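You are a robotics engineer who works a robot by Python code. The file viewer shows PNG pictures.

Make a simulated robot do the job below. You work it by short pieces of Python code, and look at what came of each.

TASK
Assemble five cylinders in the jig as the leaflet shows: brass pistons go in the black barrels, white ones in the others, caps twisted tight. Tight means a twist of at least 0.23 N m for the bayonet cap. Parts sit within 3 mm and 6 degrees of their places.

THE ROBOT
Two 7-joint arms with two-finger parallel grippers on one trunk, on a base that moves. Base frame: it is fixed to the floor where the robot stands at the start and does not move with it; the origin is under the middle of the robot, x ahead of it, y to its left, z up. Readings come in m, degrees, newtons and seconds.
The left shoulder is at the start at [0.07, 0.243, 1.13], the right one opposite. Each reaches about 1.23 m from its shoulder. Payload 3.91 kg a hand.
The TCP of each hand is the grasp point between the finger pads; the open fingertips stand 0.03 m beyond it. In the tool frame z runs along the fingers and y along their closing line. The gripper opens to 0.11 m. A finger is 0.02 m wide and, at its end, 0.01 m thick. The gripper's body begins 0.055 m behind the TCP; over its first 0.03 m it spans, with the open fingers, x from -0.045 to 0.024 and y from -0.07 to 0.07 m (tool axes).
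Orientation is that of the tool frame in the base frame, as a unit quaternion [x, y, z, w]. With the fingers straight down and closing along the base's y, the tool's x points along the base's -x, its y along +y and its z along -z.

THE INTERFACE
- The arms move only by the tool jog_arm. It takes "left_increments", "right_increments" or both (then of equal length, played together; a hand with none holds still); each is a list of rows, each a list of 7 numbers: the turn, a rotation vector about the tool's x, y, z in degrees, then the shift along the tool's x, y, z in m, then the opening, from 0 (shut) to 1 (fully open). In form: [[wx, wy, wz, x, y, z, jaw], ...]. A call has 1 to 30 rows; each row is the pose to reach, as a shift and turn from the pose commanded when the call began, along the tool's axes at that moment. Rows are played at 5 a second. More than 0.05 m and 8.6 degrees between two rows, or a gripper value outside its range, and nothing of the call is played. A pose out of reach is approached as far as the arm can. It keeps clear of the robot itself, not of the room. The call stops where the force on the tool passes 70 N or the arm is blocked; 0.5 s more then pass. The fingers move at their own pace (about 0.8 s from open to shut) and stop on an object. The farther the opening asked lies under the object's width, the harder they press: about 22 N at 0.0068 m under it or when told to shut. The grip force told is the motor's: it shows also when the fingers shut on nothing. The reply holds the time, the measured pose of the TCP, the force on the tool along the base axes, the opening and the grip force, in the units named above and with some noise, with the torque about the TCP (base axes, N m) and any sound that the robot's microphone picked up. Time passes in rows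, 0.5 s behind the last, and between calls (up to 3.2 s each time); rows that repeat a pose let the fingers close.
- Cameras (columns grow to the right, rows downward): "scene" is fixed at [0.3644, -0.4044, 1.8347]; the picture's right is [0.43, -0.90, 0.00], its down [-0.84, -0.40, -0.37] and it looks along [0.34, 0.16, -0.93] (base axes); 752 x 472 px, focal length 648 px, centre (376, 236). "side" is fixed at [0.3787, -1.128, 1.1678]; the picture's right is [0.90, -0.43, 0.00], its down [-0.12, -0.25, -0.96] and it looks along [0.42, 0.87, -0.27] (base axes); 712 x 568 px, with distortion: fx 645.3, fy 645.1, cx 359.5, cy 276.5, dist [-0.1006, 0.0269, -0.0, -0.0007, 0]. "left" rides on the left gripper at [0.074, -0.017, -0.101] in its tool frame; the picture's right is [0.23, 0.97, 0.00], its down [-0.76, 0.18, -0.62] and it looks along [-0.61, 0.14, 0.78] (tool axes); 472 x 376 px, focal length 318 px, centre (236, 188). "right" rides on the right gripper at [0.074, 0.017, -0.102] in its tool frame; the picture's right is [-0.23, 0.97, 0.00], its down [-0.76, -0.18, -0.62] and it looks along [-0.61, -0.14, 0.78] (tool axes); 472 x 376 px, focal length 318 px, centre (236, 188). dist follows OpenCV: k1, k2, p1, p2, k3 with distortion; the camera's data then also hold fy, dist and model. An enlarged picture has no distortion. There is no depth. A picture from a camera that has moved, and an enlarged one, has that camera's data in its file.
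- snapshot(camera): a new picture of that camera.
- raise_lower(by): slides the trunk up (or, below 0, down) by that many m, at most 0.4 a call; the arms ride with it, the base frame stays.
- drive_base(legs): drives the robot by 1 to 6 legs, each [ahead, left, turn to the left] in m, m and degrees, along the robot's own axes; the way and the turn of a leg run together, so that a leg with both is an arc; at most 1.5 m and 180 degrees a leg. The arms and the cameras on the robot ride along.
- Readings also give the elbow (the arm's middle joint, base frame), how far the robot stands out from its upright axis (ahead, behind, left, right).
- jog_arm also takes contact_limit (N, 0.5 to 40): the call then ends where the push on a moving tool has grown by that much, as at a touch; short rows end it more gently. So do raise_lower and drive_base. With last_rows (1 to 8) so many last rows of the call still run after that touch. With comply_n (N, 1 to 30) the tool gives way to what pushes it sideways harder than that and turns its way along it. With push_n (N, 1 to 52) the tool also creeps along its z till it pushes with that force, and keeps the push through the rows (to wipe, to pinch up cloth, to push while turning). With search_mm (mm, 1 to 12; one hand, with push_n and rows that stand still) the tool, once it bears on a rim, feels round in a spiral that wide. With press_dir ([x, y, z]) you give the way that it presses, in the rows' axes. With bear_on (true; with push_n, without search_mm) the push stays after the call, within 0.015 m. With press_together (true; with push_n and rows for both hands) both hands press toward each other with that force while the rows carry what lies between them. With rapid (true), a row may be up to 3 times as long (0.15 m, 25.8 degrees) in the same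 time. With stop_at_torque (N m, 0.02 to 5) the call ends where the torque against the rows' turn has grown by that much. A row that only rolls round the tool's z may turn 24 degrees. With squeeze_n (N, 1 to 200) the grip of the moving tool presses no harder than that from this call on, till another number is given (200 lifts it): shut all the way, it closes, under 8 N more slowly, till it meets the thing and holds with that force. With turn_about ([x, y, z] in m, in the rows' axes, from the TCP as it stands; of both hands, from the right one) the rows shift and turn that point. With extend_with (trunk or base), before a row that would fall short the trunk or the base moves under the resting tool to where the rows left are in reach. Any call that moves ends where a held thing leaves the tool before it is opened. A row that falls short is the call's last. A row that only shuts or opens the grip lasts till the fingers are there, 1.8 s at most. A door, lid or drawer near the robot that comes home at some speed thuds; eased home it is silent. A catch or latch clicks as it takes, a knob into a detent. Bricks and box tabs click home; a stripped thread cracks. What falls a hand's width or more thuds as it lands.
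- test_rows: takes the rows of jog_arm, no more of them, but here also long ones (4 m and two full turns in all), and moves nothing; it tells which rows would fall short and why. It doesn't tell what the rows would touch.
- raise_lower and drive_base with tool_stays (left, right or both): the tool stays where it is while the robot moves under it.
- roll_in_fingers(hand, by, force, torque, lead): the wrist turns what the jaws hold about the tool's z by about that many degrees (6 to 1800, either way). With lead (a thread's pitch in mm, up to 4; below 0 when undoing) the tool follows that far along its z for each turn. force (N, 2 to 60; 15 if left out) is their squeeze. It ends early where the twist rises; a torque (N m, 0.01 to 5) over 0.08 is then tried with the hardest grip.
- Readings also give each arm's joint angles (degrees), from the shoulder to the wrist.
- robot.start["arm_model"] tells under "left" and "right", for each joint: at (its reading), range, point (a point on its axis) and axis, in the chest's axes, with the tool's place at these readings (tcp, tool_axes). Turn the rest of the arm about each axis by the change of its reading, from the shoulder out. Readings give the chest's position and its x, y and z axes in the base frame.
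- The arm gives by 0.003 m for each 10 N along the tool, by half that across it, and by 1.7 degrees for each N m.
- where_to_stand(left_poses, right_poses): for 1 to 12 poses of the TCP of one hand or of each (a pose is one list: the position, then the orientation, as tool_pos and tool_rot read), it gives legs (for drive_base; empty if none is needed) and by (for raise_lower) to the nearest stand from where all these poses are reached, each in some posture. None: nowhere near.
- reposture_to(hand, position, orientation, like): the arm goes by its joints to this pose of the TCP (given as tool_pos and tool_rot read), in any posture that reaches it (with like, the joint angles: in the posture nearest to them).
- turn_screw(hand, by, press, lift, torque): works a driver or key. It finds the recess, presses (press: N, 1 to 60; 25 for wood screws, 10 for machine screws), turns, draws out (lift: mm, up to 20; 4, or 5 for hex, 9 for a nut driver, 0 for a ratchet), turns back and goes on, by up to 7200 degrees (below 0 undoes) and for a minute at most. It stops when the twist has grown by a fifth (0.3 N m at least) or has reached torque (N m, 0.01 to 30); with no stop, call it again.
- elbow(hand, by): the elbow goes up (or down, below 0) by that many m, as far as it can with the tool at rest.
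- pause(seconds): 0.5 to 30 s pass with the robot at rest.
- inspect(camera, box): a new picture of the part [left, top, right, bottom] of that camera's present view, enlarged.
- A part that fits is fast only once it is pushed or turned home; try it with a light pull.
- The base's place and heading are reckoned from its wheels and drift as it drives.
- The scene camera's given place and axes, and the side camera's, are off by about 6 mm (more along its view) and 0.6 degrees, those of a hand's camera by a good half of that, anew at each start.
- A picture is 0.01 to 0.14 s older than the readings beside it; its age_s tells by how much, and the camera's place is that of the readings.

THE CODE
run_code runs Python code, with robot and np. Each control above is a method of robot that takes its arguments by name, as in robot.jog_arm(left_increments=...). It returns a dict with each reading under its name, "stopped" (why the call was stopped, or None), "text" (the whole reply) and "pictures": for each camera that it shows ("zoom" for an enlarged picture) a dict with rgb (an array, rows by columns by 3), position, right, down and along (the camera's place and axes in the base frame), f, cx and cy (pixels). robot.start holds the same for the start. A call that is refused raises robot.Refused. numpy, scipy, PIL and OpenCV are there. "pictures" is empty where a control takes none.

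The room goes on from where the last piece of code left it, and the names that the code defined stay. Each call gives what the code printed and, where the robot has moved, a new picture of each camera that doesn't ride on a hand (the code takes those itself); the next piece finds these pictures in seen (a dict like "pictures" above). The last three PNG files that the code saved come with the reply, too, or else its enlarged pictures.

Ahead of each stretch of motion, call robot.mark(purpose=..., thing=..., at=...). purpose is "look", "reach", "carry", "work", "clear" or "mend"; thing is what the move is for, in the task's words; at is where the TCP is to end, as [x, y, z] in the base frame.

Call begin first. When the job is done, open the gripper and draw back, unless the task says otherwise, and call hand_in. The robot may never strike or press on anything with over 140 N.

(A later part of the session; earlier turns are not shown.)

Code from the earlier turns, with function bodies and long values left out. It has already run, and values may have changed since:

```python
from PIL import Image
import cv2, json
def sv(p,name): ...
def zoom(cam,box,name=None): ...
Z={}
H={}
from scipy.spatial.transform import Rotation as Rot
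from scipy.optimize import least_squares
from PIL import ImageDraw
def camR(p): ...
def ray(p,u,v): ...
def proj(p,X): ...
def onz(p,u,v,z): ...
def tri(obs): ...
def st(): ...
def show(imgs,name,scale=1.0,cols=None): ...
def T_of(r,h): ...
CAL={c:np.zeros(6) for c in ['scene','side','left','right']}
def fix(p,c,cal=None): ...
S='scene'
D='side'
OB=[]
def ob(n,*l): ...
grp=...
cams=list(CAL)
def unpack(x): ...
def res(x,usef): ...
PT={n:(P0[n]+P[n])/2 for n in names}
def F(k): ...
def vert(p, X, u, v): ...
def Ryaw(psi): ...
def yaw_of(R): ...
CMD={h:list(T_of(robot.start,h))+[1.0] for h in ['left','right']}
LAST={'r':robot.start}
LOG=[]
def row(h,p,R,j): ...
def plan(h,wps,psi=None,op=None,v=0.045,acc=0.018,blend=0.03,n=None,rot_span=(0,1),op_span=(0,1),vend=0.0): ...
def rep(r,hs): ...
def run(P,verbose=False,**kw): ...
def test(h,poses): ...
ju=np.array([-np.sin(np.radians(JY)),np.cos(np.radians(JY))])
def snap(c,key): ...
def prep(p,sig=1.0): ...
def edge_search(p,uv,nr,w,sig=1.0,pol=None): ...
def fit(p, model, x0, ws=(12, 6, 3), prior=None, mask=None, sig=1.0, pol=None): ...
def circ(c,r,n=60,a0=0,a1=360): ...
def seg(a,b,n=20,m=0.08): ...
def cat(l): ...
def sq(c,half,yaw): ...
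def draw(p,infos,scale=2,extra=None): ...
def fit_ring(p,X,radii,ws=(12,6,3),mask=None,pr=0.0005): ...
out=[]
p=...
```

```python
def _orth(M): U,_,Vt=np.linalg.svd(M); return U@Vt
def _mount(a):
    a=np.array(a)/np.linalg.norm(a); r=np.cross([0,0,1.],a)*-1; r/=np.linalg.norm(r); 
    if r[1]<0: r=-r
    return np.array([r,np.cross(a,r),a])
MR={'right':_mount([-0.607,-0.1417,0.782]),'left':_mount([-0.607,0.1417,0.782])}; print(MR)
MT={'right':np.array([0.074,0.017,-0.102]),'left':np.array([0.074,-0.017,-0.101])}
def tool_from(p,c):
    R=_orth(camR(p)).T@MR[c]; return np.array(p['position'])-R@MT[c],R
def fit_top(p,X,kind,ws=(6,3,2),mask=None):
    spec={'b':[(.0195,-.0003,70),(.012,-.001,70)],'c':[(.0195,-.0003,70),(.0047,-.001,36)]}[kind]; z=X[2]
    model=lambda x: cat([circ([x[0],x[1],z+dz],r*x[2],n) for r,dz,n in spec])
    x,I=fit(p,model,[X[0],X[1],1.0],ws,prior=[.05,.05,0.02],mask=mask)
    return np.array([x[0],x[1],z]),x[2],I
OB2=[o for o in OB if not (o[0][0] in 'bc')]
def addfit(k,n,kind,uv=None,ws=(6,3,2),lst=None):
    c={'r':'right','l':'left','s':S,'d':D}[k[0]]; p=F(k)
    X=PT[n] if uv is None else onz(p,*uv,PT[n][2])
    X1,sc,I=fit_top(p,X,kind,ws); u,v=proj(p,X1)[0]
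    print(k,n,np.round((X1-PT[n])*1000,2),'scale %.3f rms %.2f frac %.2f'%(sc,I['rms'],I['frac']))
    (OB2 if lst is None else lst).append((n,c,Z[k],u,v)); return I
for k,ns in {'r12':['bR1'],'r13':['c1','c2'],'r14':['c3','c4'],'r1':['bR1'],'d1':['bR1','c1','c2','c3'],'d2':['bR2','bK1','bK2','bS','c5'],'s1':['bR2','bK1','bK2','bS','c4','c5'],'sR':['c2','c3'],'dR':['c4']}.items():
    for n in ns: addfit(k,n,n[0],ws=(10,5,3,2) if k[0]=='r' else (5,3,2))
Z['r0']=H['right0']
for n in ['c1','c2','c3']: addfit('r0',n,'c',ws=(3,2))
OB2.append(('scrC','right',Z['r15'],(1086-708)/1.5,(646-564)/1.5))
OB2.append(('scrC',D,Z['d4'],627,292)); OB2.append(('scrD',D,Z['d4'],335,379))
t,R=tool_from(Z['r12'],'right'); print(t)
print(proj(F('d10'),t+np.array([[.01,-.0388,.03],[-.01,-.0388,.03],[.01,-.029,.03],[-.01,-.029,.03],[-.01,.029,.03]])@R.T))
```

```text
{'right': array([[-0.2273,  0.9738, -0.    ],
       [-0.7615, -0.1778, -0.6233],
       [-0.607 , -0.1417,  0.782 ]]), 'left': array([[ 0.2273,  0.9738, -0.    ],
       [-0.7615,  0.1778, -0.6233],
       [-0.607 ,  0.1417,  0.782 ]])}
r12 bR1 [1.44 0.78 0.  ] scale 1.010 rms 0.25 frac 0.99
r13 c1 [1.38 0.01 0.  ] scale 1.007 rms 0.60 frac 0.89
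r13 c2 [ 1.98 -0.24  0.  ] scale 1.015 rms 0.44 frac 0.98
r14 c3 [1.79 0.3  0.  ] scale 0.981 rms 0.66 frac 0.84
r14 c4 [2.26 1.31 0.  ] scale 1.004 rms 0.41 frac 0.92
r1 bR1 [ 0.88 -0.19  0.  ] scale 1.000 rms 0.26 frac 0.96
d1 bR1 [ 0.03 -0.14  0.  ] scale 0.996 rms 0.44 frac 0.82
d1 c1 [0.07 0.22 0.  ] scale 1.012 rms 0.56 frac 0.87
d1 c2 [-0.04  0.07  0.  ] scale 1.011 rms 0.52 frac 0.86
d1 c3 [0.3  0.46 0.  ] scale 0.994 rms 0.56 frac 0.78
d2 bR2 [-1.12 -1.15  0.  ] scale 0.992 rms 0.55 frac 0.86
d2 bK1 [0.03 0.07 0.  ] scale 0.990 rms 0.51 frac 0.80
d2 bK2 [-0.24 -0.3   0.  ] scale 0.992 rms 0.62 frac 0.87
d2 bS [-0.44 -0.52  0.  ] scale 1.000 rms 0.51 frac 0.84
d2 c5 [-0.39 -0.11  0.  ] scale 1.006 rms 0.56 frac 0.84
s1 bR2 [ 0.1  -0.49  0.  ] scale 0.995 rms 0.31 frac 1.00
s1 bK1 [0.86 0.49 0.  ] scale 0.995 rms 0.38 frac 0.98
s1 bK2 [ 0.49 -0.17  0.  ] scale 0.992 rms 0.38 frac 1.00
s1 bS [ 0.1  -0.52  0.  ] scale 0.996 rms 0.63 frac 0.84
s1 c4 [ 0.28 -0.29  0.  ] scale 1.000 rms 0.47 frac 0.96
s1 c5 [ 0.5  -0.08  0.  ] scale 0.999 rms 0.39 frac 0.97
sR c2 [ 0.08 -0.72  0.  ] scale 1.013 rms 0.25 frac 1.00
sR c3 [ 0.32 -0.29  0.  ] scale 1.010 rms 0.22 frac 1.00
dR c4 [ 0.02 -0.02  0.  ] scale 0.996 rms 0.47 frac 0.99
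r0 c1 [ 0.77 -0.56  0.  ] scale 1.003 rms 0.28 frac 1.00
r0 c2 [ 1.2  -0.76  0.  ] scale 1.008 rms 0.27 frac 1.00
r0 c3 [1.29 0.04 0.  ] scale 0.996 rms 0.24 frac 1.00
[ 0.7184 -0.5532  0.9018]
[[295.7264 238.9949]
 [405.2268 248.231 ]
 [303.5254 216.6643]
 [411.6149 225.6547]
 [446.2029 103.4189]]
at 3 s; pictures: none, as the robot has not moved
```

```python
# finger obs: (cam, pic, hand, pic giving the tool pose, opening, side, kind, u, v)
FO2=[('right',Z['rfA'],'right',Z['rfA'],.11,-1,'n',407/1.6,66/1.6),('right',Z['rfA'],'right',Z['rfA'],.11,-1,'f',518/1.6,270/1.6),('right',Z['rfB'],'right',Z['rfB'],.11,1,'n',188/1.6,82/1.6),('right',Z['rfB'],'right',Z['rfB'],.11,1,'f',186/1.6,345/1.6),
('left',Z['lfA'],'left',Z['lfA'],.11,-1,'n',565/1.6,80/1.6),('left',Z['lfA'],'left',Z['lfA'],.11,-1,'f',567/1.6,348/1.6),('left',Z['lfB'],'left',Z['lfB'],.11,1,'n',272/1.6,58/1.6),('left',Z['lfB'],'left',Z['lfB'],.11,1,'f',153/1.6,275/1.6),
('right',Z['r13'],'right',Z['r13'],.058,-1,'n',(923-708)/1.5,126/1.5),('right',Z['r13'],'right',Z['r13'],.058,-1,'f',(981-708)/1.5,273/1.5),('right',Z['r14'],'right',Z['r14'],.058,1,'n',158/1.5,(611-564)/1.5),
(D,Z['d10'],'right',Z['r12'],.058,-1,'on',288,243),(D,Z['d10'],'right',Z['r12'],.058,-1,'of',405,253),(D,Z['d10'],'right',Z['r12'],.058,1,'f',447,106)]
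FP=np.array([0.0105,0.0,0.03,0.0,0.009]) # half width, x centre, tip z, pad offset, thickness
def fpt(fp,op,s,kind):
    x=fp[1]+(fp[0] if kind[-1]=='n' else -fp[0]); y=s*(op/2+fp[3]+(fp[4] if kind[0]=='o' else 0)); return np.array([x,y,fp[2]])
GZ={n:g for g,ns in grp.items() for n in ns}
POFF={}
def BA(verbose=True,sp=0.0003):
    global FP
    ns=sorted({o[0] for o in OB2}); gs=sorted({GZ[n] for n in ns})
    key=lambda p: tuple(np.round(p['position'],4))
    views=sorted({key(o[2]) for o in OB2 if o[1] in ('left','right')})
    i0=24+5; i1=i0+len(gs); i2=i1+2*len(ns)
    def un(x):
        cal={c:x[6*i:6*i+6] for i,c in enumerate(cams)}; z=dict(zip(gs,x[i0:i1])); xy=x[i1:i2].reshape(-1,2)
        return cal,x[24:29],{n:np.r_[xy[i],z[GZ[n]]] for i,n in enumerate(ns)},dict(zip(views,x[i2:].reshape(-1,3)))
    byp={}
    for j,o in enumerate(OB2): byp.setdefault(id(o[2]),[]).append(j)
    def f(x):
        cal,fp,P,off=un(x); r=np.zeros((len(OB2),2))
        for js in byp.values():
            c,p=OB2[js[0]][1:3]; q=fix(p,c,cal[c]); hand=c in ('left','right')
            if hand: q['position']=q['position']+off[key(p)]
            X=np.array([P[OB2[j][0]] for j in js]); dep=(X-q['position'])@q['along']
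            sg=np.hypot(0.4,(0.00015 if hand else 0.0003)*p['f']/dep)
            r[js]=(proj(q,X)-np.array([OB2[j][3:5] for j in js]))/sg[:,None]
        r=list(r.ravel())
        for c,p,h,ph,op,s,kind,u,v in FO2:
            t,R=tool_from(ph,h); r+=list((proj(fix(p,c,cal[c]),t+R@fpt(fp,op,s,kind))[0]-[u,v])/(3 if c==h else 4))
        for c in cams:
            k=1 if c in (S,D) else 0.6
            r+=list(cal[c]/(k*np.array([.004,.004,.008,.007,.007,.007])))
        r+=list((fp-[.01,0,.03,0,.01])/[.001,.001,.002,.001,.002]); r+=list(x[i2:]/sp)
        return np.array(r)
    x=np.r_[np.concatenate([CAL[c] for c in cams]),FP,[np.mean([PT[n][2] for n in ns if GZ[n]==g]) for g in gs],np.array([PT[n][:2] for n in ns]).ravel(),np.zeros(3*len(views))]
    s=least_squares(f,x,x_scale=1e-3,loss='soft_l1',f_scale=2); cal,FP,P,off=un(s.x)
    sd=np.sqrt(np.diag(np.linalg.inv(s.jac.T@s.jac)))
    for c in cams: CAL[c]=cal[c].copy()
    PT.update(P); POFF.update(off)
    print('cost',s.cost,len(s.fun),'finger',FP*1000,'sd',sd[24:29]*1000)
    for i,c in enumerate(cams): print(c,np.round(cal[c][:3]*1000,2),np.round(np.degrees(cal[c][3:]),2),'sd',np.round(sd[6*i:6*i+3]*1000,2),np.round(np.degrees(sd[6*i+3:6*i+6]),2))
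    print({g:(round(s.x[i0+i],4),round(sd[i0+i]*1000,2)) for i,g in enumerate(gs)})
    rr=s.fun[:2*len(OB2)].reshape(-1,2)
    for o,e in zip(OB2,rr):
        if np.abs(e).max()>2.5: print('big',o[0],o[1],o[2]['f'],np.round(e,1))
    if verbose:
        print('finger res',np.round(s.fun[2*len(OB2):2*len(OB2)+2*len(FO2)],1))
        for n in ns: print(n,P[n])
        for v in views: print(v,np.round(off[v]*1000,2))
BA()
p=F('r12'); X,sc,I=fit_top(p,PT['bR1'],'b'); print(X,sc); t,R=tool_from(Z['r12'],'right'); print('in tool',R.T@(X-t))
```

```text
cost 20.641218041194062 174 finger [ 9.9193  0.0248 30.3342  0.9427  8.6295] sd [0.1331 0.7518 1.5372 0.2822 1.4298]
scene [2.53 2.5  7.75] [0.42 0.14 0.14] sd [3.04 3.32 2.05] [0.17 0.15 0.08]
side [-0.8  -0.63 -0.39] [ 0.59 -0.28 -0.06] sd [1.23 1.75 1.81] [0.07 0.08 0.06]
left [-1.2   4.47  7.25] [0.04 0.02 0.19] sd [0.65 1.17 1.44] [0.2  0.21 0.14]
right [-0.15  1.33  3.06] [ 0.08 -0.25  0.14] sd [0.5  1.1  1.38] [0.09 0.12 0.1 ]
{'b': (np.float64(0.8354), np.float64(1.61)), 'c': (np.float64(0.8147), np.float64(1.62)), 'p': (np.float64(0.8512), np.float64(1.73)), 'scr': (np.float64(0.8112), np.float64(1.63)), 'sp': (np.float64(0.8208), np.float64(1.76))}
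finger res [ 0.3 -0.3  0.3  0.7  0.1  0.3 -0.3 -0.8 -0.  -0.2  0.2  0.7 -0.1 -0.1 -0.1  0.  -0.8  0.1  0.   1.1  0.2  0.1  0.5  0.3 -1.6  0.1 -1.5  0.2]
bK1 [ 0.9117 -0.5411  0.8354]
bK2 [ 0.9196 -0.6091  0.8354]
bR1 [ 0.7231 -0.5532  0.8354]
bR2 [ 0.9941 -0.5549  0.8354]
bS [ 0.8575 -0.5893  0.8354]
c1 [ 0.7138 -0.6087  0.8147]
c2 [ 0.7681 -0.6378  0.8147]
c3 [ 0.7839 -0.5582  0.8147]
c4 [ 0.8543 -0.5353  0.8147]
c5 [ 0.973  -0.6112  0.8147]
pB1 [0.6315 0.0551 0.8512]
pB2 [ 0.7091 -0.0167  0.8512]
pW1 [0.6672 0.0821 0.8512]
pW2 [0.7689 0.015  0.8512]
pW3 [0.8093 0.0953 0.8512]
scrA [ 0.6913 -0.0752  0.8112]
scrB [ 0.636  -0.0822  0.8112]
scrC [ 0.7434 -0.4782  0.8112]
scrD [ 0.6879 -0.4854  0.8112]
sp3 [ 0.8267 -0.008   0.8208]
(np.float64(0.4596), np.float64(-0.4735), np.float64(1.1518)) [0.01 0.17 0.08]
(np.float64(0.6701), np.float64(-0.4945), np.float64(1.0037)) [-0.19 -0.03 -0.14]
(np.float64(0.6981), np.float64(-0.0508), np.float64(1.1397)) [-0.04 -0.02  0.  ]
[ 0.7233 -0.5532  0.8354] 0.9999438813456123
in tool [-0.0039  0.0031  0.0663]
at 3 s; pictures: none, as the robot has not moved
```

```python
BIAS={'right':np.array([0.0009,0.0016,0.0012]),'left':np.array([0.0007,0.0011,0.0002])}
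def where(h,key=None):
    p=robot.snapshot(camera=h)['pictures'][h]
    if key: Z[key]=p
    t,R=tool_from(p,h); e=np.degrees(Rot.from_matrix(R@CMD[h][1].T).as_rotvec())
    print(h,'cam-tool',t,'cmd-t mm',np.round((CMD[h][0]-t)*1000,2),'read-t',np.round((T_of(LAST['r'],h)[0]-t)*1000,2),'yaw %.2f'%yaw_of(R),'rerr',np.round(e,2))
    return t,R
tg=np.array([0.7232,-0.5532,0.8494])+BIAS['right']
r=run({'right':plan('right',[[tg[0],tg[1],0.885],tg],v=0.02,acc=0.007,blend=0.01)})
where('right','r20')
Z['r21']=zoom('right',[140,120,340,280]); Z['d21']=zoom('side',[345,335,465,431]); show([Z['r21'],Z['d21']],'a.png',1.3)
```

```text
right t 4.9 pos [ 0.7217 -0.5496  0.8531] err mm [-2.4  2.   2.5] yaw -37.45 rerr [ 0.   -0.   -0.05] F [-0.3, 0.8, 0.1] T [0.03, -0.04, -0.01] open 0.0575 grip 0.0 stop None
right cam-tool [ 0.7219 -0.5511  0.8517] cmd-t mm [ 2.24 -0.54 -1.1 ] read-t [-0.16  1.46  1.4 ] yaw -37.41 rerr [ 0.06  0.05 -0.01]
at 5 s; pictures: scene, side, a.png
```

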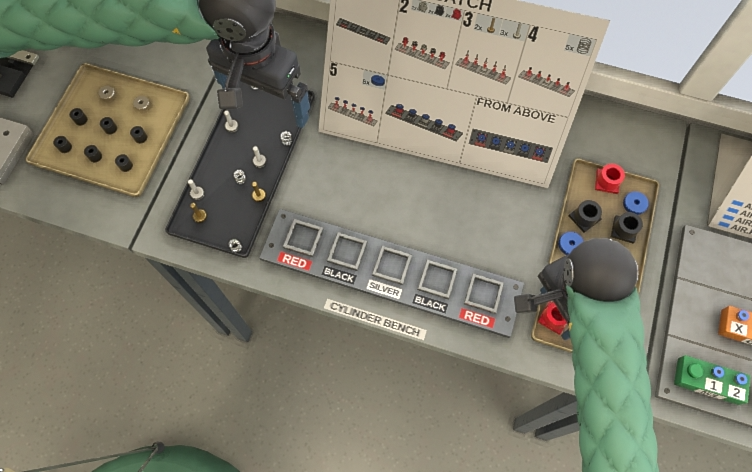

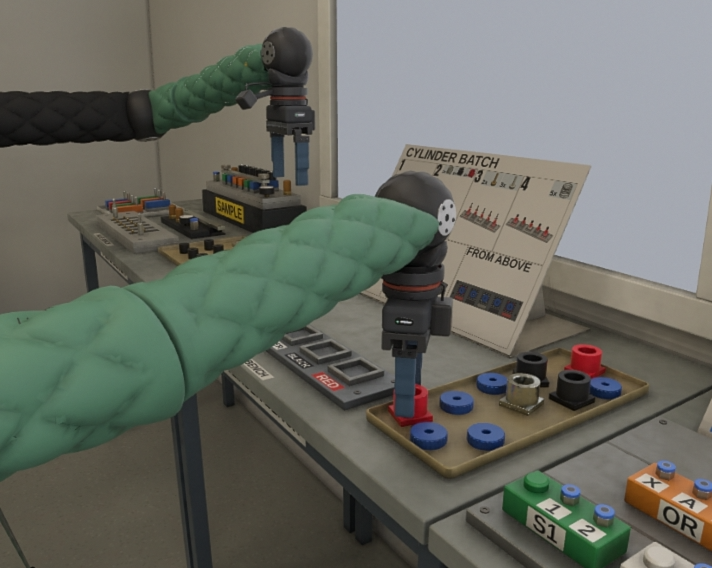

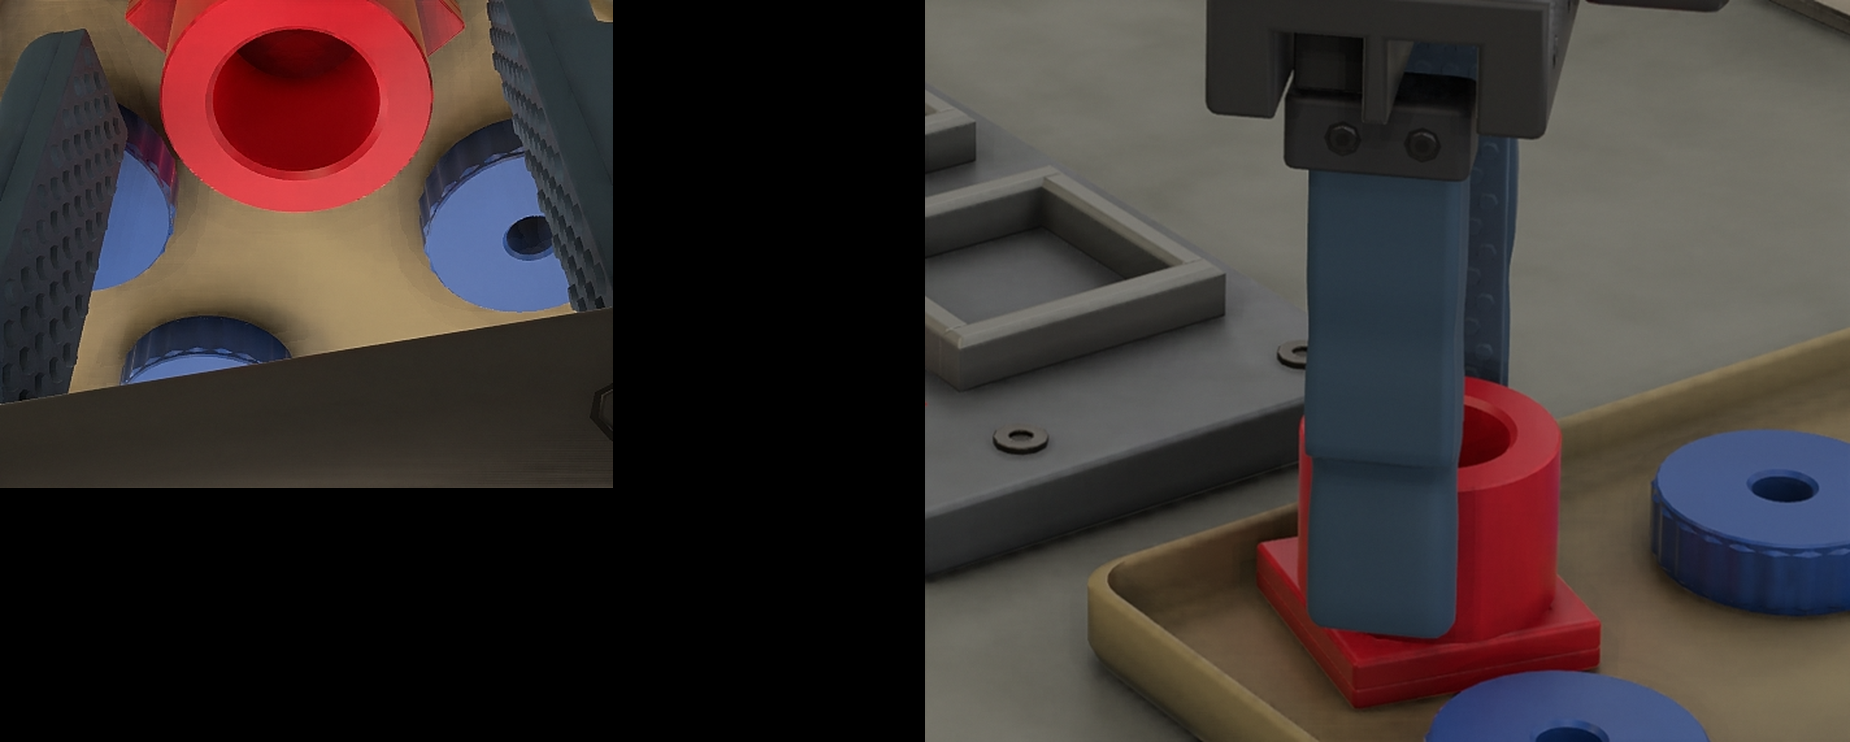

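```python
Z['r22']=zoom('right',[165,85,305,215])
tmp=[]
I=addfit('r22','bR1','b',ws=(14,6,3,2),lst=tmp); I2=addfit('r21','c3','c',ws=(8,4,2),lst=tmp); I3=addfit('r20','bR1','b',ws=(4,2),lst=tmp)
show([draw(Z['r22'],[I],1.5),draw(Z['r21'],[I2],1.5)],'a.png')
for k in ['r20','r21','r22']: print(Z[k]['position'],Z[k]['age_s'])
print(seen.keys(), [ (k,v['position']) for k,v in seen.items()])
print(LAST['r']['text'])
```

```text
r22 bR1 [0.46 0.79 0.  ] scale 0.996 rms 0.26 frac 1.00
r21 c3 [0.56 1.58 0.  ] scale 0.999 rms 0.52 frac 0.82
r20 bR1 [0.47 0.8  0.  ] scale 0.992 rms 0.35 frac 1.00
[ 0.6735 -0.4927  0.9538] 0.044
[ 0.6735 -0.4927  0.9538] 0.044
[ 0.6735 -0.4927  0.9538] 0.044
dict_keys(['scene', 'side']) [('scene', array([ 0.3644, -0.4044,  1.8347])), ('side', array([ 0.3787, -1.128 ,  1.1678]))]
time_s: 4.9
left_tool_pos: [0.7727, -0.0321, 1.0388]
left_tool_rot: [0.0, 1.0, 0.001, -0.001]
left_ft_force: [0.7, 0.0, 0.1]
left_wrist_torque: [-0.03, -0.01, -0.03]
left_opening: 0.11
left_gripper_force: 0.0
left_joint angles: [87.7, 23.3, -75.5, 96.2, -91.1, 103.6, -107.5]
left_elbow: [0.5823, 0.4207, 1.1179]
right_tool_pos: [0.7217, -0.5496, 0.8531]
right_tool_rot: [0.321, 0.947, 0.0, 0.0]
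right_ft_force: [-0.3, 0.8, 0.1]
right_wrist_torque: [0.03, -0.04, -0.01]
right_opening: 0.0575
right_gripper_force: 0.0
right_joint angles: [45.7, 67.8, -42.6, 101.7, -104.4, 97.7, -116.3]
right_elbow: [0.2524, -0.7307, 0.9908]
right joints allow a turn about the tool's z of: [290.0, -50.0]
trunk travel left (down, up): [-0.575, 0.365]
robot x, y, heading: [0.0003, 0.002, 0.0]
stands out: [0.829, 0.27, 0.504, 0.83]
chest position: [0.0109, -0.0037, 1.1305]
chest axes: [[1.0, 0.0, -0.0095], [0.0, 1.0, 0.0035], [0.0095, -0.0035, 0.9999]]
at 5 s; pictures: a.png
```

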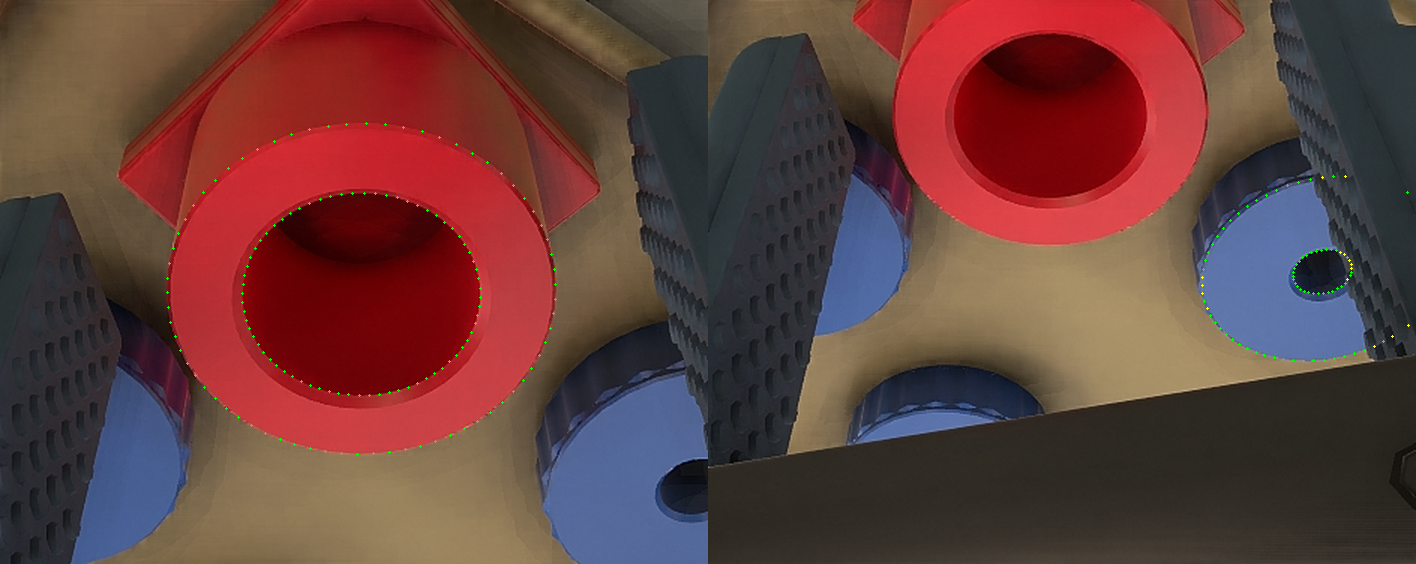

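```python
p=snap('left','l20'); print(p['position'],H['left0']['position']); print(camR(p)); print(camR(H['left0']))
a=cv2.cvtColor(p['rgb'],cv2.COLOR_RGB2GRAY).astype(np.float32)[0:190,220:380]; b=cv2.cvtColor(H['left0']['rgb'],cv2.COLOR_RGB2GRAY).astype(np.float32)[0:190,220:380]
print(cv2.phaseCorrelate(a,b,cv2.createHanningWindow(a.shape[::-1],cv2.CV_32F)))
print(repr(p['position']),repr(Z['r20']['position']), Z['r20']['right'].tolist(), LAST['r']['right_tool_pos'], LAST['r']['right_tool_rot'])
```

```text
[ 0.6982 -0.0505  1.1397] [ 0.6981 -0.0508  1.1397]
[[-0.2276  0.9738  0.0028]
 [ 0.7627  0.1765  0.6222]
 [ 0.6054  0.1437 -0.7829]]
[[-0.2276  0.9738  0.0015]
 [ 0.7621  0.1772  0.6227]
 [ 0.6062  0.1428 -0.7824]]
((0.6538643775155606, -0.09645120226997506), 1.0032147407531737)
array([ 0.6982, -0.0505,  1.1397]) array([ 0.6735, -0.4927,  0.9538]) [0.7722, 0.6355, -0.0001] [0.7217, -0.5496, 0.8531] [0.321, 0.947, 0.0, 0.0]
at 5 s; pictures: none, as the robot has not moved
```

```python
def step(h,d,op=None,n=2,dpsi=0,hold=0):
    p0,R,j0=CMD[h]; j=j0 if op is None else op/0.11
    ps=[(p0+np.array(d)*(k+1)/n,Rot.from_euler('z',dpsi*(k+1)/n,degrees=True).as_matrix()@R,j) for k in range(n)]
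    return ps+[ps[-1]]*hold
r=run({'right':step('right',[0.0017,-0.0013,-0.002],n=1)+[(CMD['right'][0]+[0.0017,-0.0013,-0.002],CMD['right'][1],0.030/0.11)]*3})
t,R=where('right','r23')
Z['r24']=zoom('right',[160,70,320,198]); 
p=F('r24'); X,sc,I=fit_top(p,PT['bR1'],'b',ws=(10,5,2)); print(X,sc,I['rms'],'in tool',R.T@(X-t))
show([draw(p,[I],2)],'a.png')
```

```text
right t 6.3 pos [ 0.7241 -0.5511  0.85  ] err mm [-1.7  1.8  1.4] yaw -37.45 rerr [ 0.04  0.11 -0.05] F [-1.2, 0.2, 1.0] T [0.0, 0.02, -0.02] open 0.038 grip 17.9 stop None
right cam-tool [ 0.7221 -0.5524  0.8495] cmd-t mm [ 3.66 -0.48 -0.92] read-t [1.96 1.32 0.48] yaw -37.46 rerr [ 0.1   0.09 -0.06]
[ 0.722  -0.5521  0.8354] 0.9974285137047906 0.35013260246159233 in tool [0.0003 0.0002 0.0141]
at 6 s; pictures: scene, side, a.png
```

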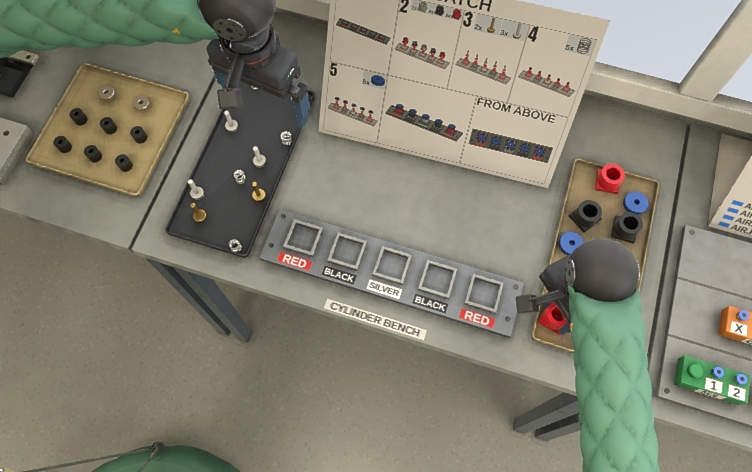

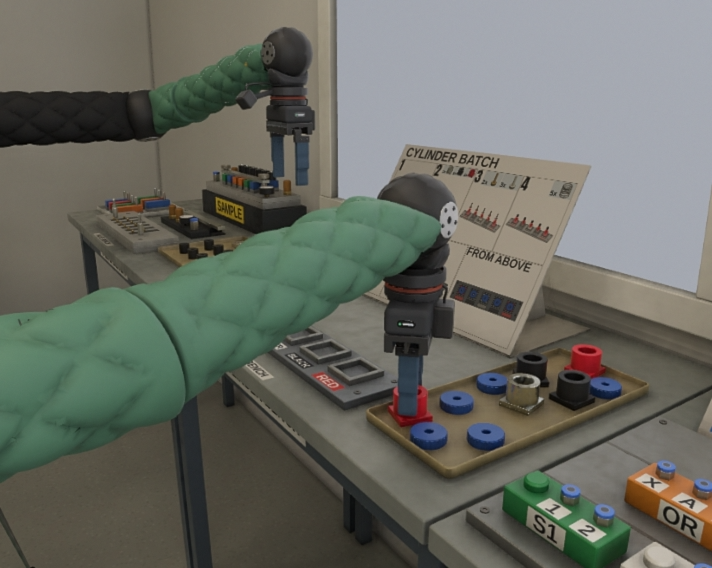

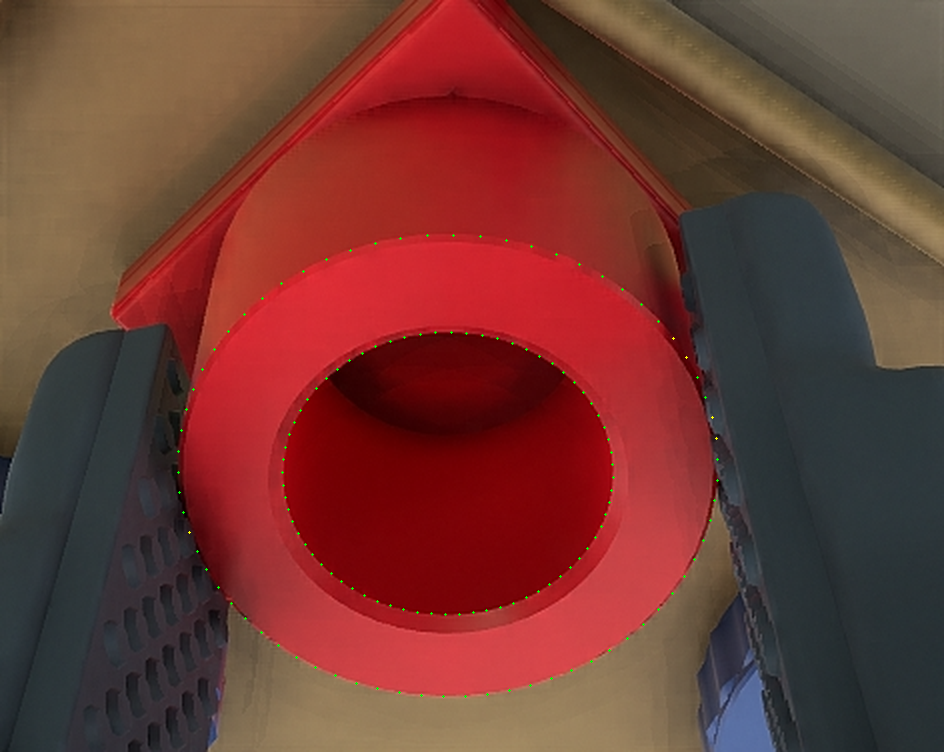

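```python
r=robot.pause(seconds=0.5); LAST['r']=r; rep(r,['right'])
t,R=where('right','r25')
Z['r26']=zoom('right',[160,70,320,198]); 
p=F('r26'); X,sc,I=fit_top(p,PT['bR1'],'b',ws=(10,5,2)); print(X,sc,I['rms'],'in tool',R.T@(X-t))
print(r['right_joint angles'],r['chest position'],r['chest axes'],LOG[-1][2]['right_joint angles'],LOG[-1][2]['chest position'],LOG[-1][2]['chest axes'])
```

```text
right t 6.8 pos [ 0.724  -0.5511  0.85  ] err mm [-1.8  1.8  1.4] yaw -37.45 rerr [ 0.04  0.11 -0.05] F [-0.9, 0.1, 0.1] T [0.01, -0.02, -0.02] open 0.038 grip 18.5 stop None
right cam-tool [ 0.7221 -0.5524  0.8495] cmd-t mm [ 3.66 -0.47 -0.92] read-t [1.86 1.33 0.48] yaw -37.46 rerr [ 0.1   0.09 -0.06]
[ 0.722  -0.5521  0.8354] 0.9974106976427949 0.3633004980155517 in tool [0.0003 0.0002 0.0141]
[45.6, 67.8, -42.6, 101.4, -104.5, 97.6, -116.7] [0.0109, -0.0038, 1.1305] [[1.0, 0.0, -0.0095], [0.0, 1.0, 0.0035], [0.0095, -0.0035, 0.9999]] [45.6, 67.8, -42.6, 101.4, -104.5, 97.6, -116.7] [0.0109, -0.0038, 1.1305] [[1.0, 0.0, -0.0095], [0.0, 1.0, 0.0035], [0.0095, -0.0035, 0.9999]]
at 7 s; pictures: scene, side, 056_zoom.png
```

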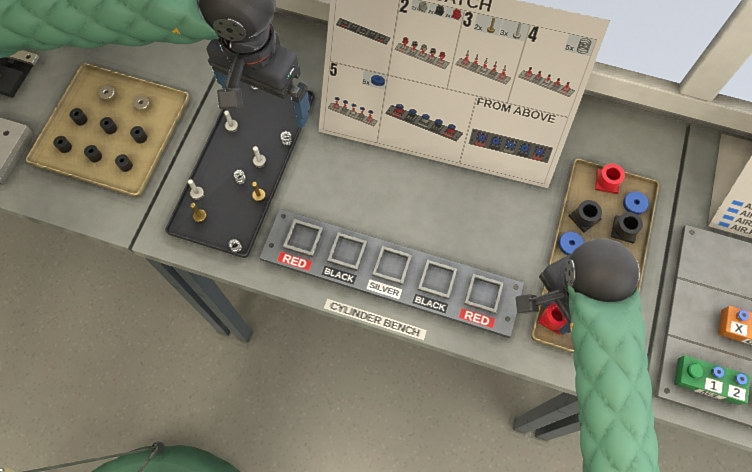

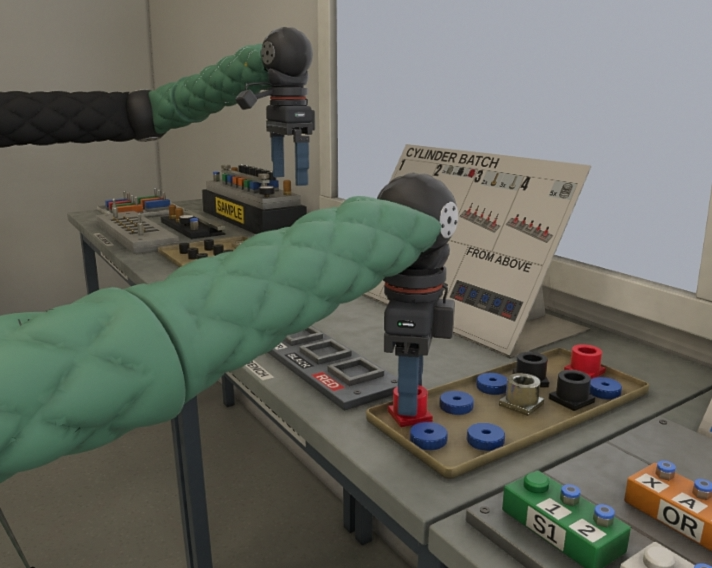

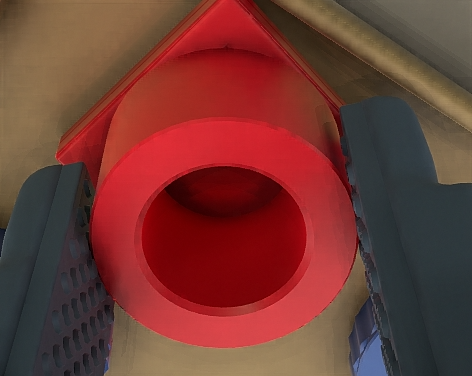

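```python
Z['d22']=zoom('side',[345,335,465,431])
def shift(a,b,box):
    A,B=[cv2.cvtColor(p['rgb'],cv2.COLOR_RGB2GRAY).astype(np.float32)[box[1]:box[3],box[0]:box[2]] for p in (a,b)]
    return np.round(cv2.phaseCorrelate(A,B,cv2.createHanningWindow(A.shape[::-1],cv2.CV_32F))[0],2)
print('barrel foot px',shift(Z['d21'],Z['d22'],(430,450,540,530)),'body px',shift(Z['d21'],Z['d22'],(420,20,500,120)))
p=F('d21')
for nm,a,b in [('cam',tool_from(Z['r20'],'right'),tool_from(Z['r25'],'right')),('read',T_of(LOG[-2][2],'right'),T_of(LOG[-1][2],'right'))]:
    q=np.array([-0.02,-0.05,-0.055]); print(nm,proj(p,b[0]+b[1]@q)-proj(p,a[0]+a[1]@q))
# static table features in the hand camera
for k in ['r20','r25']:
    for n in ['c2','c3']: addfit(k,n,'c',ws=(4,2),lst=tmp)
pa,pb=F('r20'),F('r25')
xs=np.arange(0.66,0.78,0.0002); ys=np.arange(-0.60,-0.48,0.0002)
def ortho(p,xs,ys,z):
    G=np.array(np.meshgrid(xs,ys,[z],indexing='ij')).reshape(3,-1).T; uv=proj(p,G).reshape(len(xs),len(ys),2).astype(np.float32)-0.5
    return cv2.remap(np.asarray(p['rgb']),uv[...,0],uv[...,1],cv2.INTER_CUBIC)[::-1,::-1]
A,B=ortho(pa,xs,ys,0.811),ortho(pb,xs,ys,0.811)
show([A,B,(A/2+B/2)],'a.png'); show([Z['d21'],Z['d22']],'b.png')
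```

```text
barrel foot px [-1.49  0.64] body px [11.91 14.6 ]
cam [[ 5.1081 14.195 ]]
read [[16.2658 16.9964]]
r20 c2 [ 2.24 -0.37  0.  ] scale 1.104 rms 0.63 frac 0.87
r20 c3 [0.69 1.35 0.  ] scale 0.995 rms 0.49 frac 0.76
r25 c2 [ 0.23 -0.56  0.  ] scale 1.095 rms 0.66 frac 0.76
r25 c3 [0.97 0.95 0.  ] scale 1.001 rms 0.75 frac 0.67
at 7 s; pictures: a.png, b.png
```

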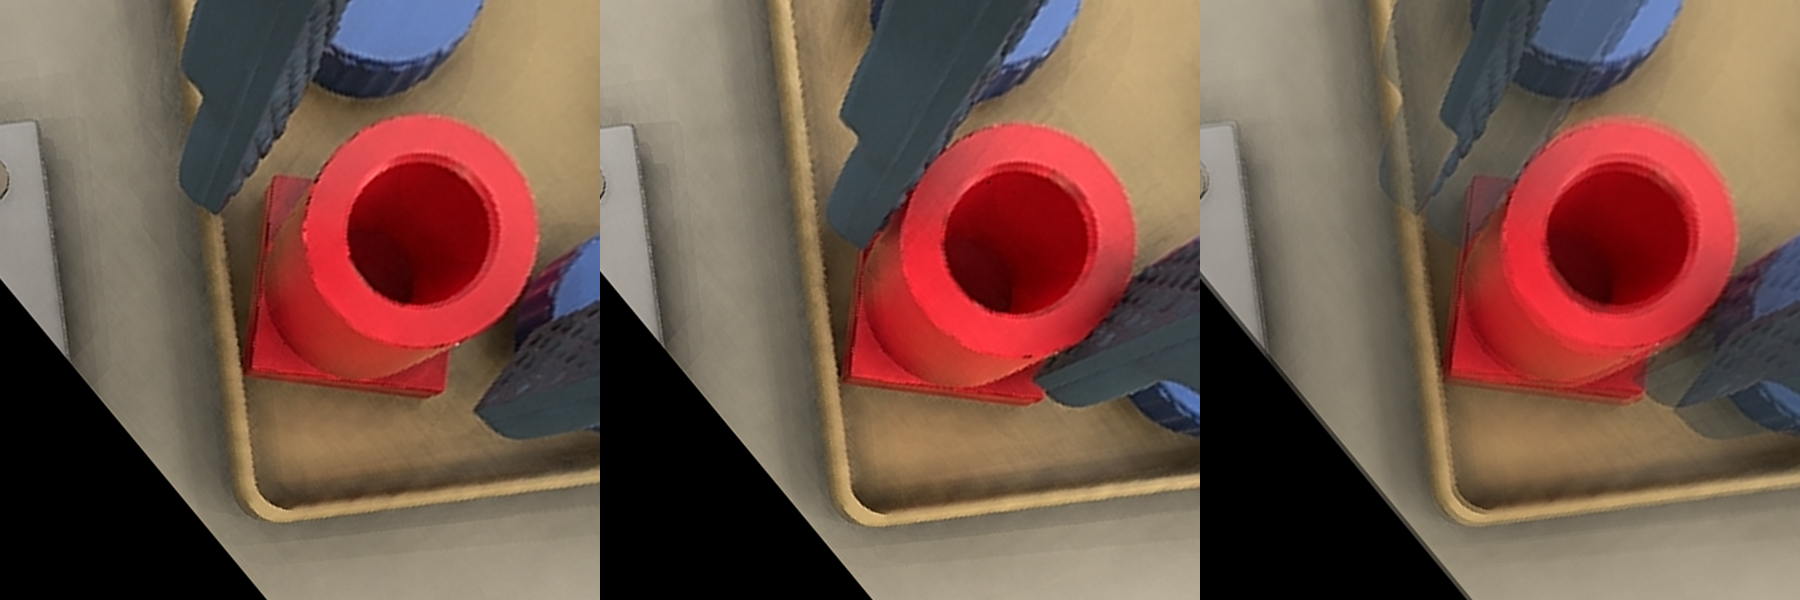

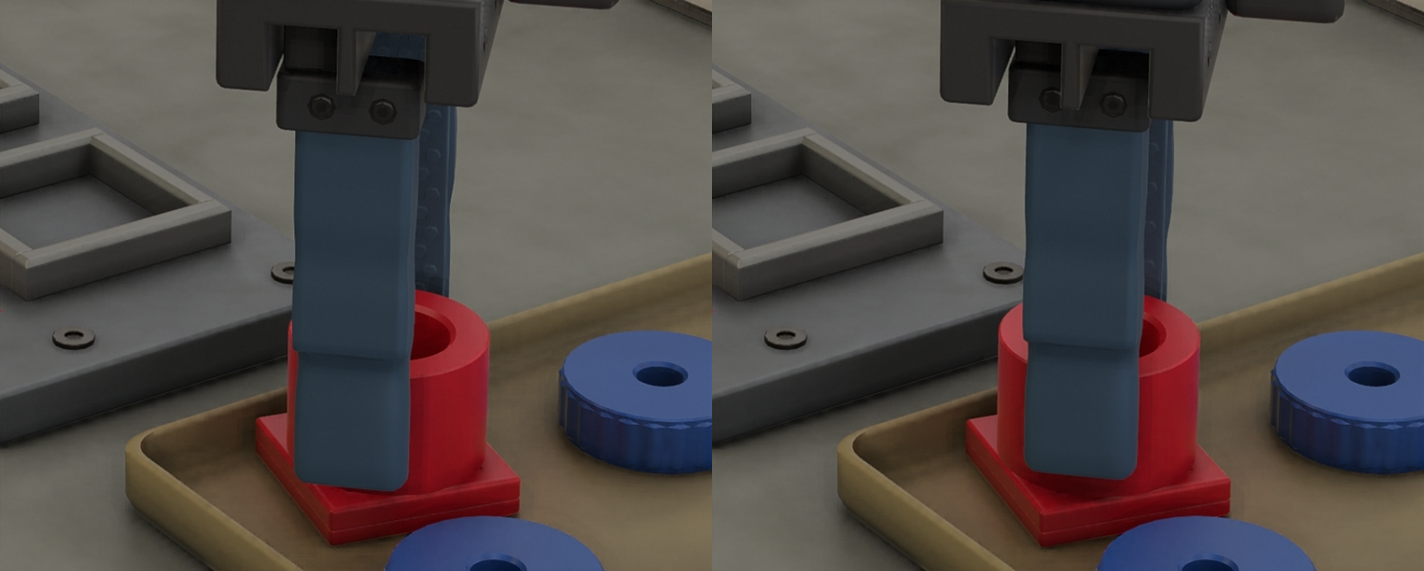

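```python
def pocket_model(z,hi=0.0205,ho=0.0265):
    def m(x):
        l=[]
        for h in (hi,ho):
            c=sq([x[0],x[1],z],h*(x[3] if len(x)>3 else 1),x[2]*1000)
            l+=[seg(c[i],c[(i+1)%4],16,0.12) for i in range(4)]
        return cat(l)
    return m
ZC=PT['scrC'][2]-0.001+0.0085
p=F('r3')
def m2(x):
    l=[]
    for h in x[3:5]:
        c=sq([x[0],x[1],ZC],h,x[2]*1000); l+=[seg(c[i],c[(i+1)%4],16,0.12) for i in range(4)]
    return cat(l)
x,I=fit(p,m2,[0.7095,-0.4350,0.0073,0.0205,0.0265],ws=(6,3,2)); print(x*1000,I['rms'],I['frac'])
o=[draw(p,[I],1.6)]
p=F('d4'); x,I=fit(p,m2,[0.7100,-0.4350,0.0073,0.0205,0.0265],ws=(5,3,2)); print(x*1000,I['rms'],I['frac']); o.append(draw(p,[I],1.05))
# barrel foot
def foot_edges(p,c,yaw):
    cs=sq(c,0.02,yaw); v=p['position']-np.array(c); vis=[]
    for i in range(4):
        mid=(cs[i]+cs[(i+1)%4])/2; n=mid-np.array(c); n/=np.linalg.norm(n)
        if n@(p['position']-mid)>0.02: vis.append(i)
    return vis
def fit_foot(p,X,yaw,h,ws=(8,4,2),mask=None,half=0.02,free=True):
    z=X[2]-h; vis=foot_edges(p,[X[0],X[1],z],yaw)
    def m(x):
        c=sq([x[0],x[1],z],half,x[2]*1000); return cat([seg(c[i],c[(i+1)%4],30,0.06) for i in vis])
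    x,I=fit(p,m,[X[0],X[1],yaw/1000],ws,prior=[.003,.003,.02],mask=mask); return np.array([x[0],x[1],z]),x[2]*1000,I
for k,X in [('r12',np.array([0.7233,-0.5532,0.8354])),('r1',PT['bR1']),('d10',PT['bR1']),('r26',np.array([0.722,-0.5521,0.8354]))]:
    p=F(k); Xb,yw,I=fit_foot(p,X,-7.4,0.0325); print(k,(Xb-X)*1000,yw,I['rms'],I['frac'])
    if k in('r12','r26'): o.append(draw(p,[I],1.6))
show(o,'a.png',cols=2)
```

```text
[ 709.1043 -435.5329    7.265    20.6151   26.4002] 0.4928007067627898 1.0
[ 709.0512 -436.389     7.2851   20.3983   26.6951] 0.6080258049738502 0.859375
r12 [ -0.005   -0.6677 -32.5   ] -7.153231313234155 0.15211720426423947 0.8666666666666667
r1 [  0.2803  -0.2753 -32.5   ] -7.3241289949507635 0.3124729667743339 0.9833333333333333
d10 [  0.3635   0.0267 -32.5   ] -6.935321265352855 0.33184163691450985 0.8
r26 [  0.0269  -0.9557 -32.5   ] -7.089949920741385 0.20363056123163079 1.0
at 7 s; pictures: a.png
```

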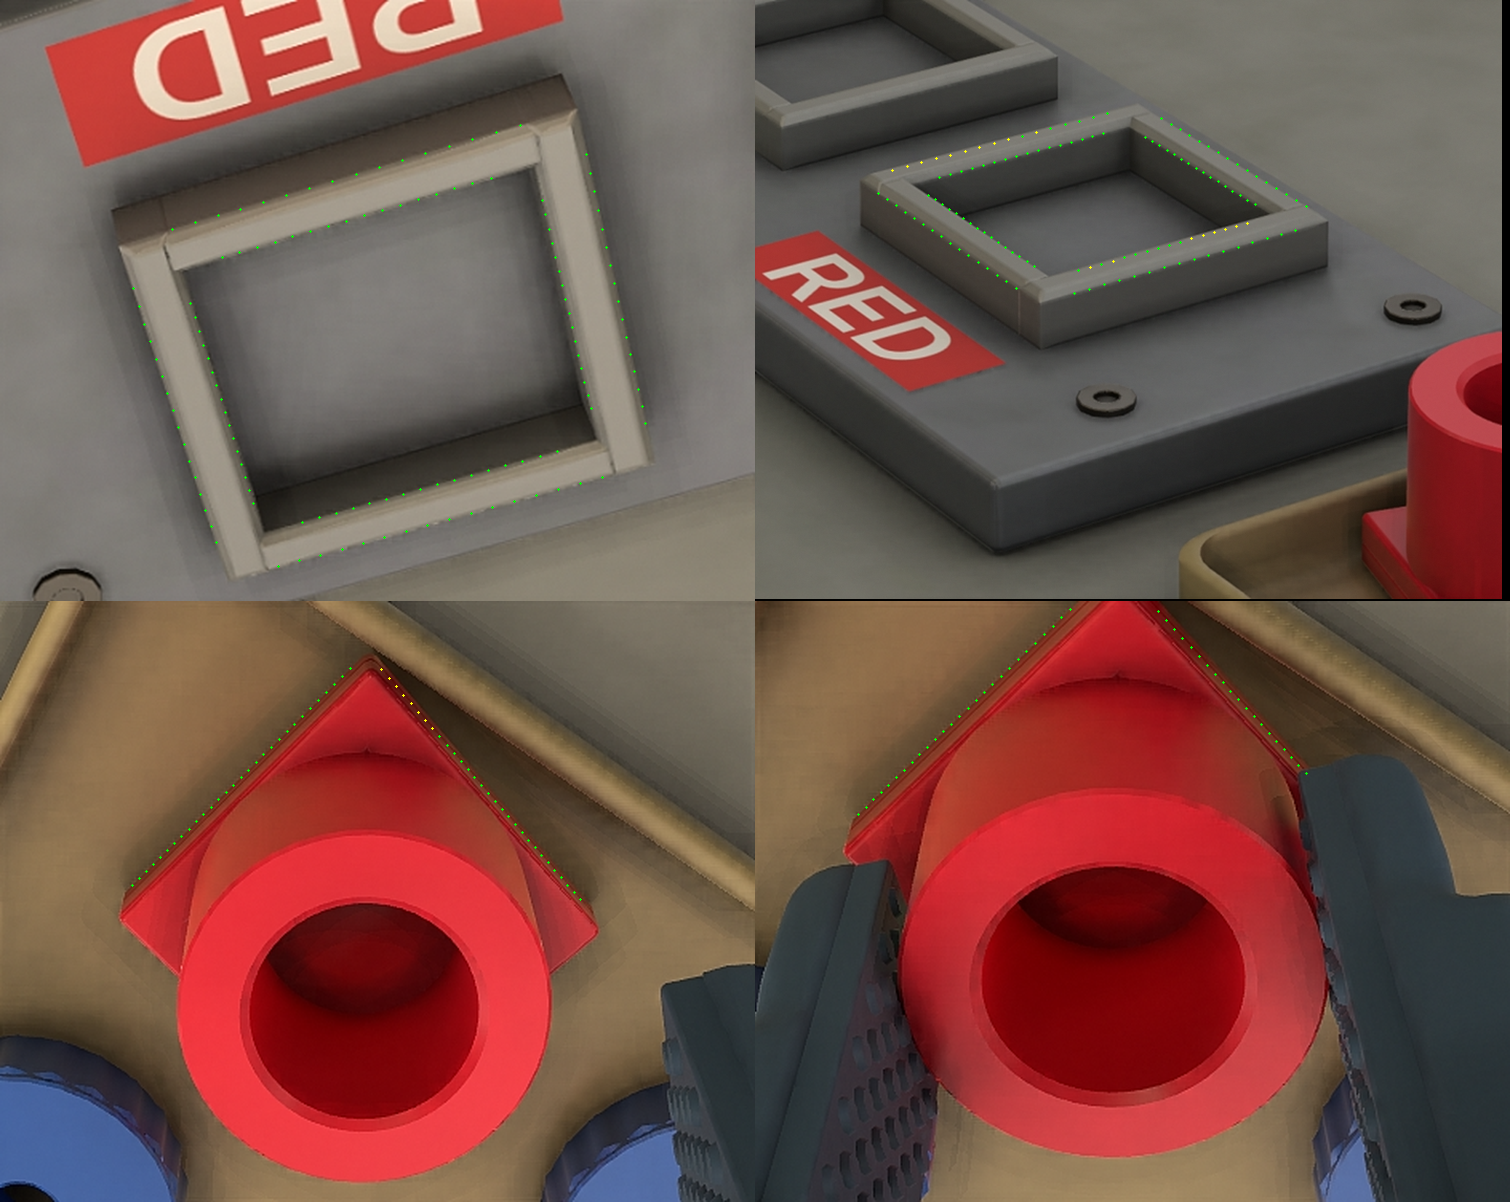

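```python
OFF={'right':np.array([0.0026,0.0,-0.001]),'left':np.array([0.0007,0.0011,0.0002])}
PK={5-i:np.array([0.7091,-0.4355])+ju*0.078*i for i in range(5)}
robot.mark(purpose='carry',thing='red barrel',at=[*PK[5],0.857])
c=CMD['right'][0]; tg=np.r_[PK[5],0.874]+OFF['right']
r=run({'right':plan('right',[[c[0],c[1],0.892],[tg[0],tg[1],0.892],tg],psi=-37.4+14.45,v=0.035,acc=0.012,blend=0.025,rot_span=(0.15,0.9))})
t,R=where('right','r30')
Z['r31']=zoom('right',[150,40,330,184]); Z['d31']=zoom('side',[310,325,410,405])
show([Z['r30'],Z['r31']],'a.png',1.8); sv(Z['d31'],'b.png')
```

```text
right t 8.9 pos [ 0.7104 -0.4345  0.8743] err mm [-1.3  1.   1.3] yaw -23.18 rerr [ 0.11 -0.02 -0.23] F [0.6, -0.8, -0.5] T [0.02, -0.02, -0.01] open 0.038 grip 18.1 stop None
right cam-tool [ 0.7091 -0.4343  0.8741] cmd-t mm [ 2.57 -1.25 -1.09] read-t [ 1.27 -0.25  0.21] yaw -23.12 rerr [ 0.02  0.08 -0.17]
at 9 s; pictures: scene, side, a.png, b.png
```

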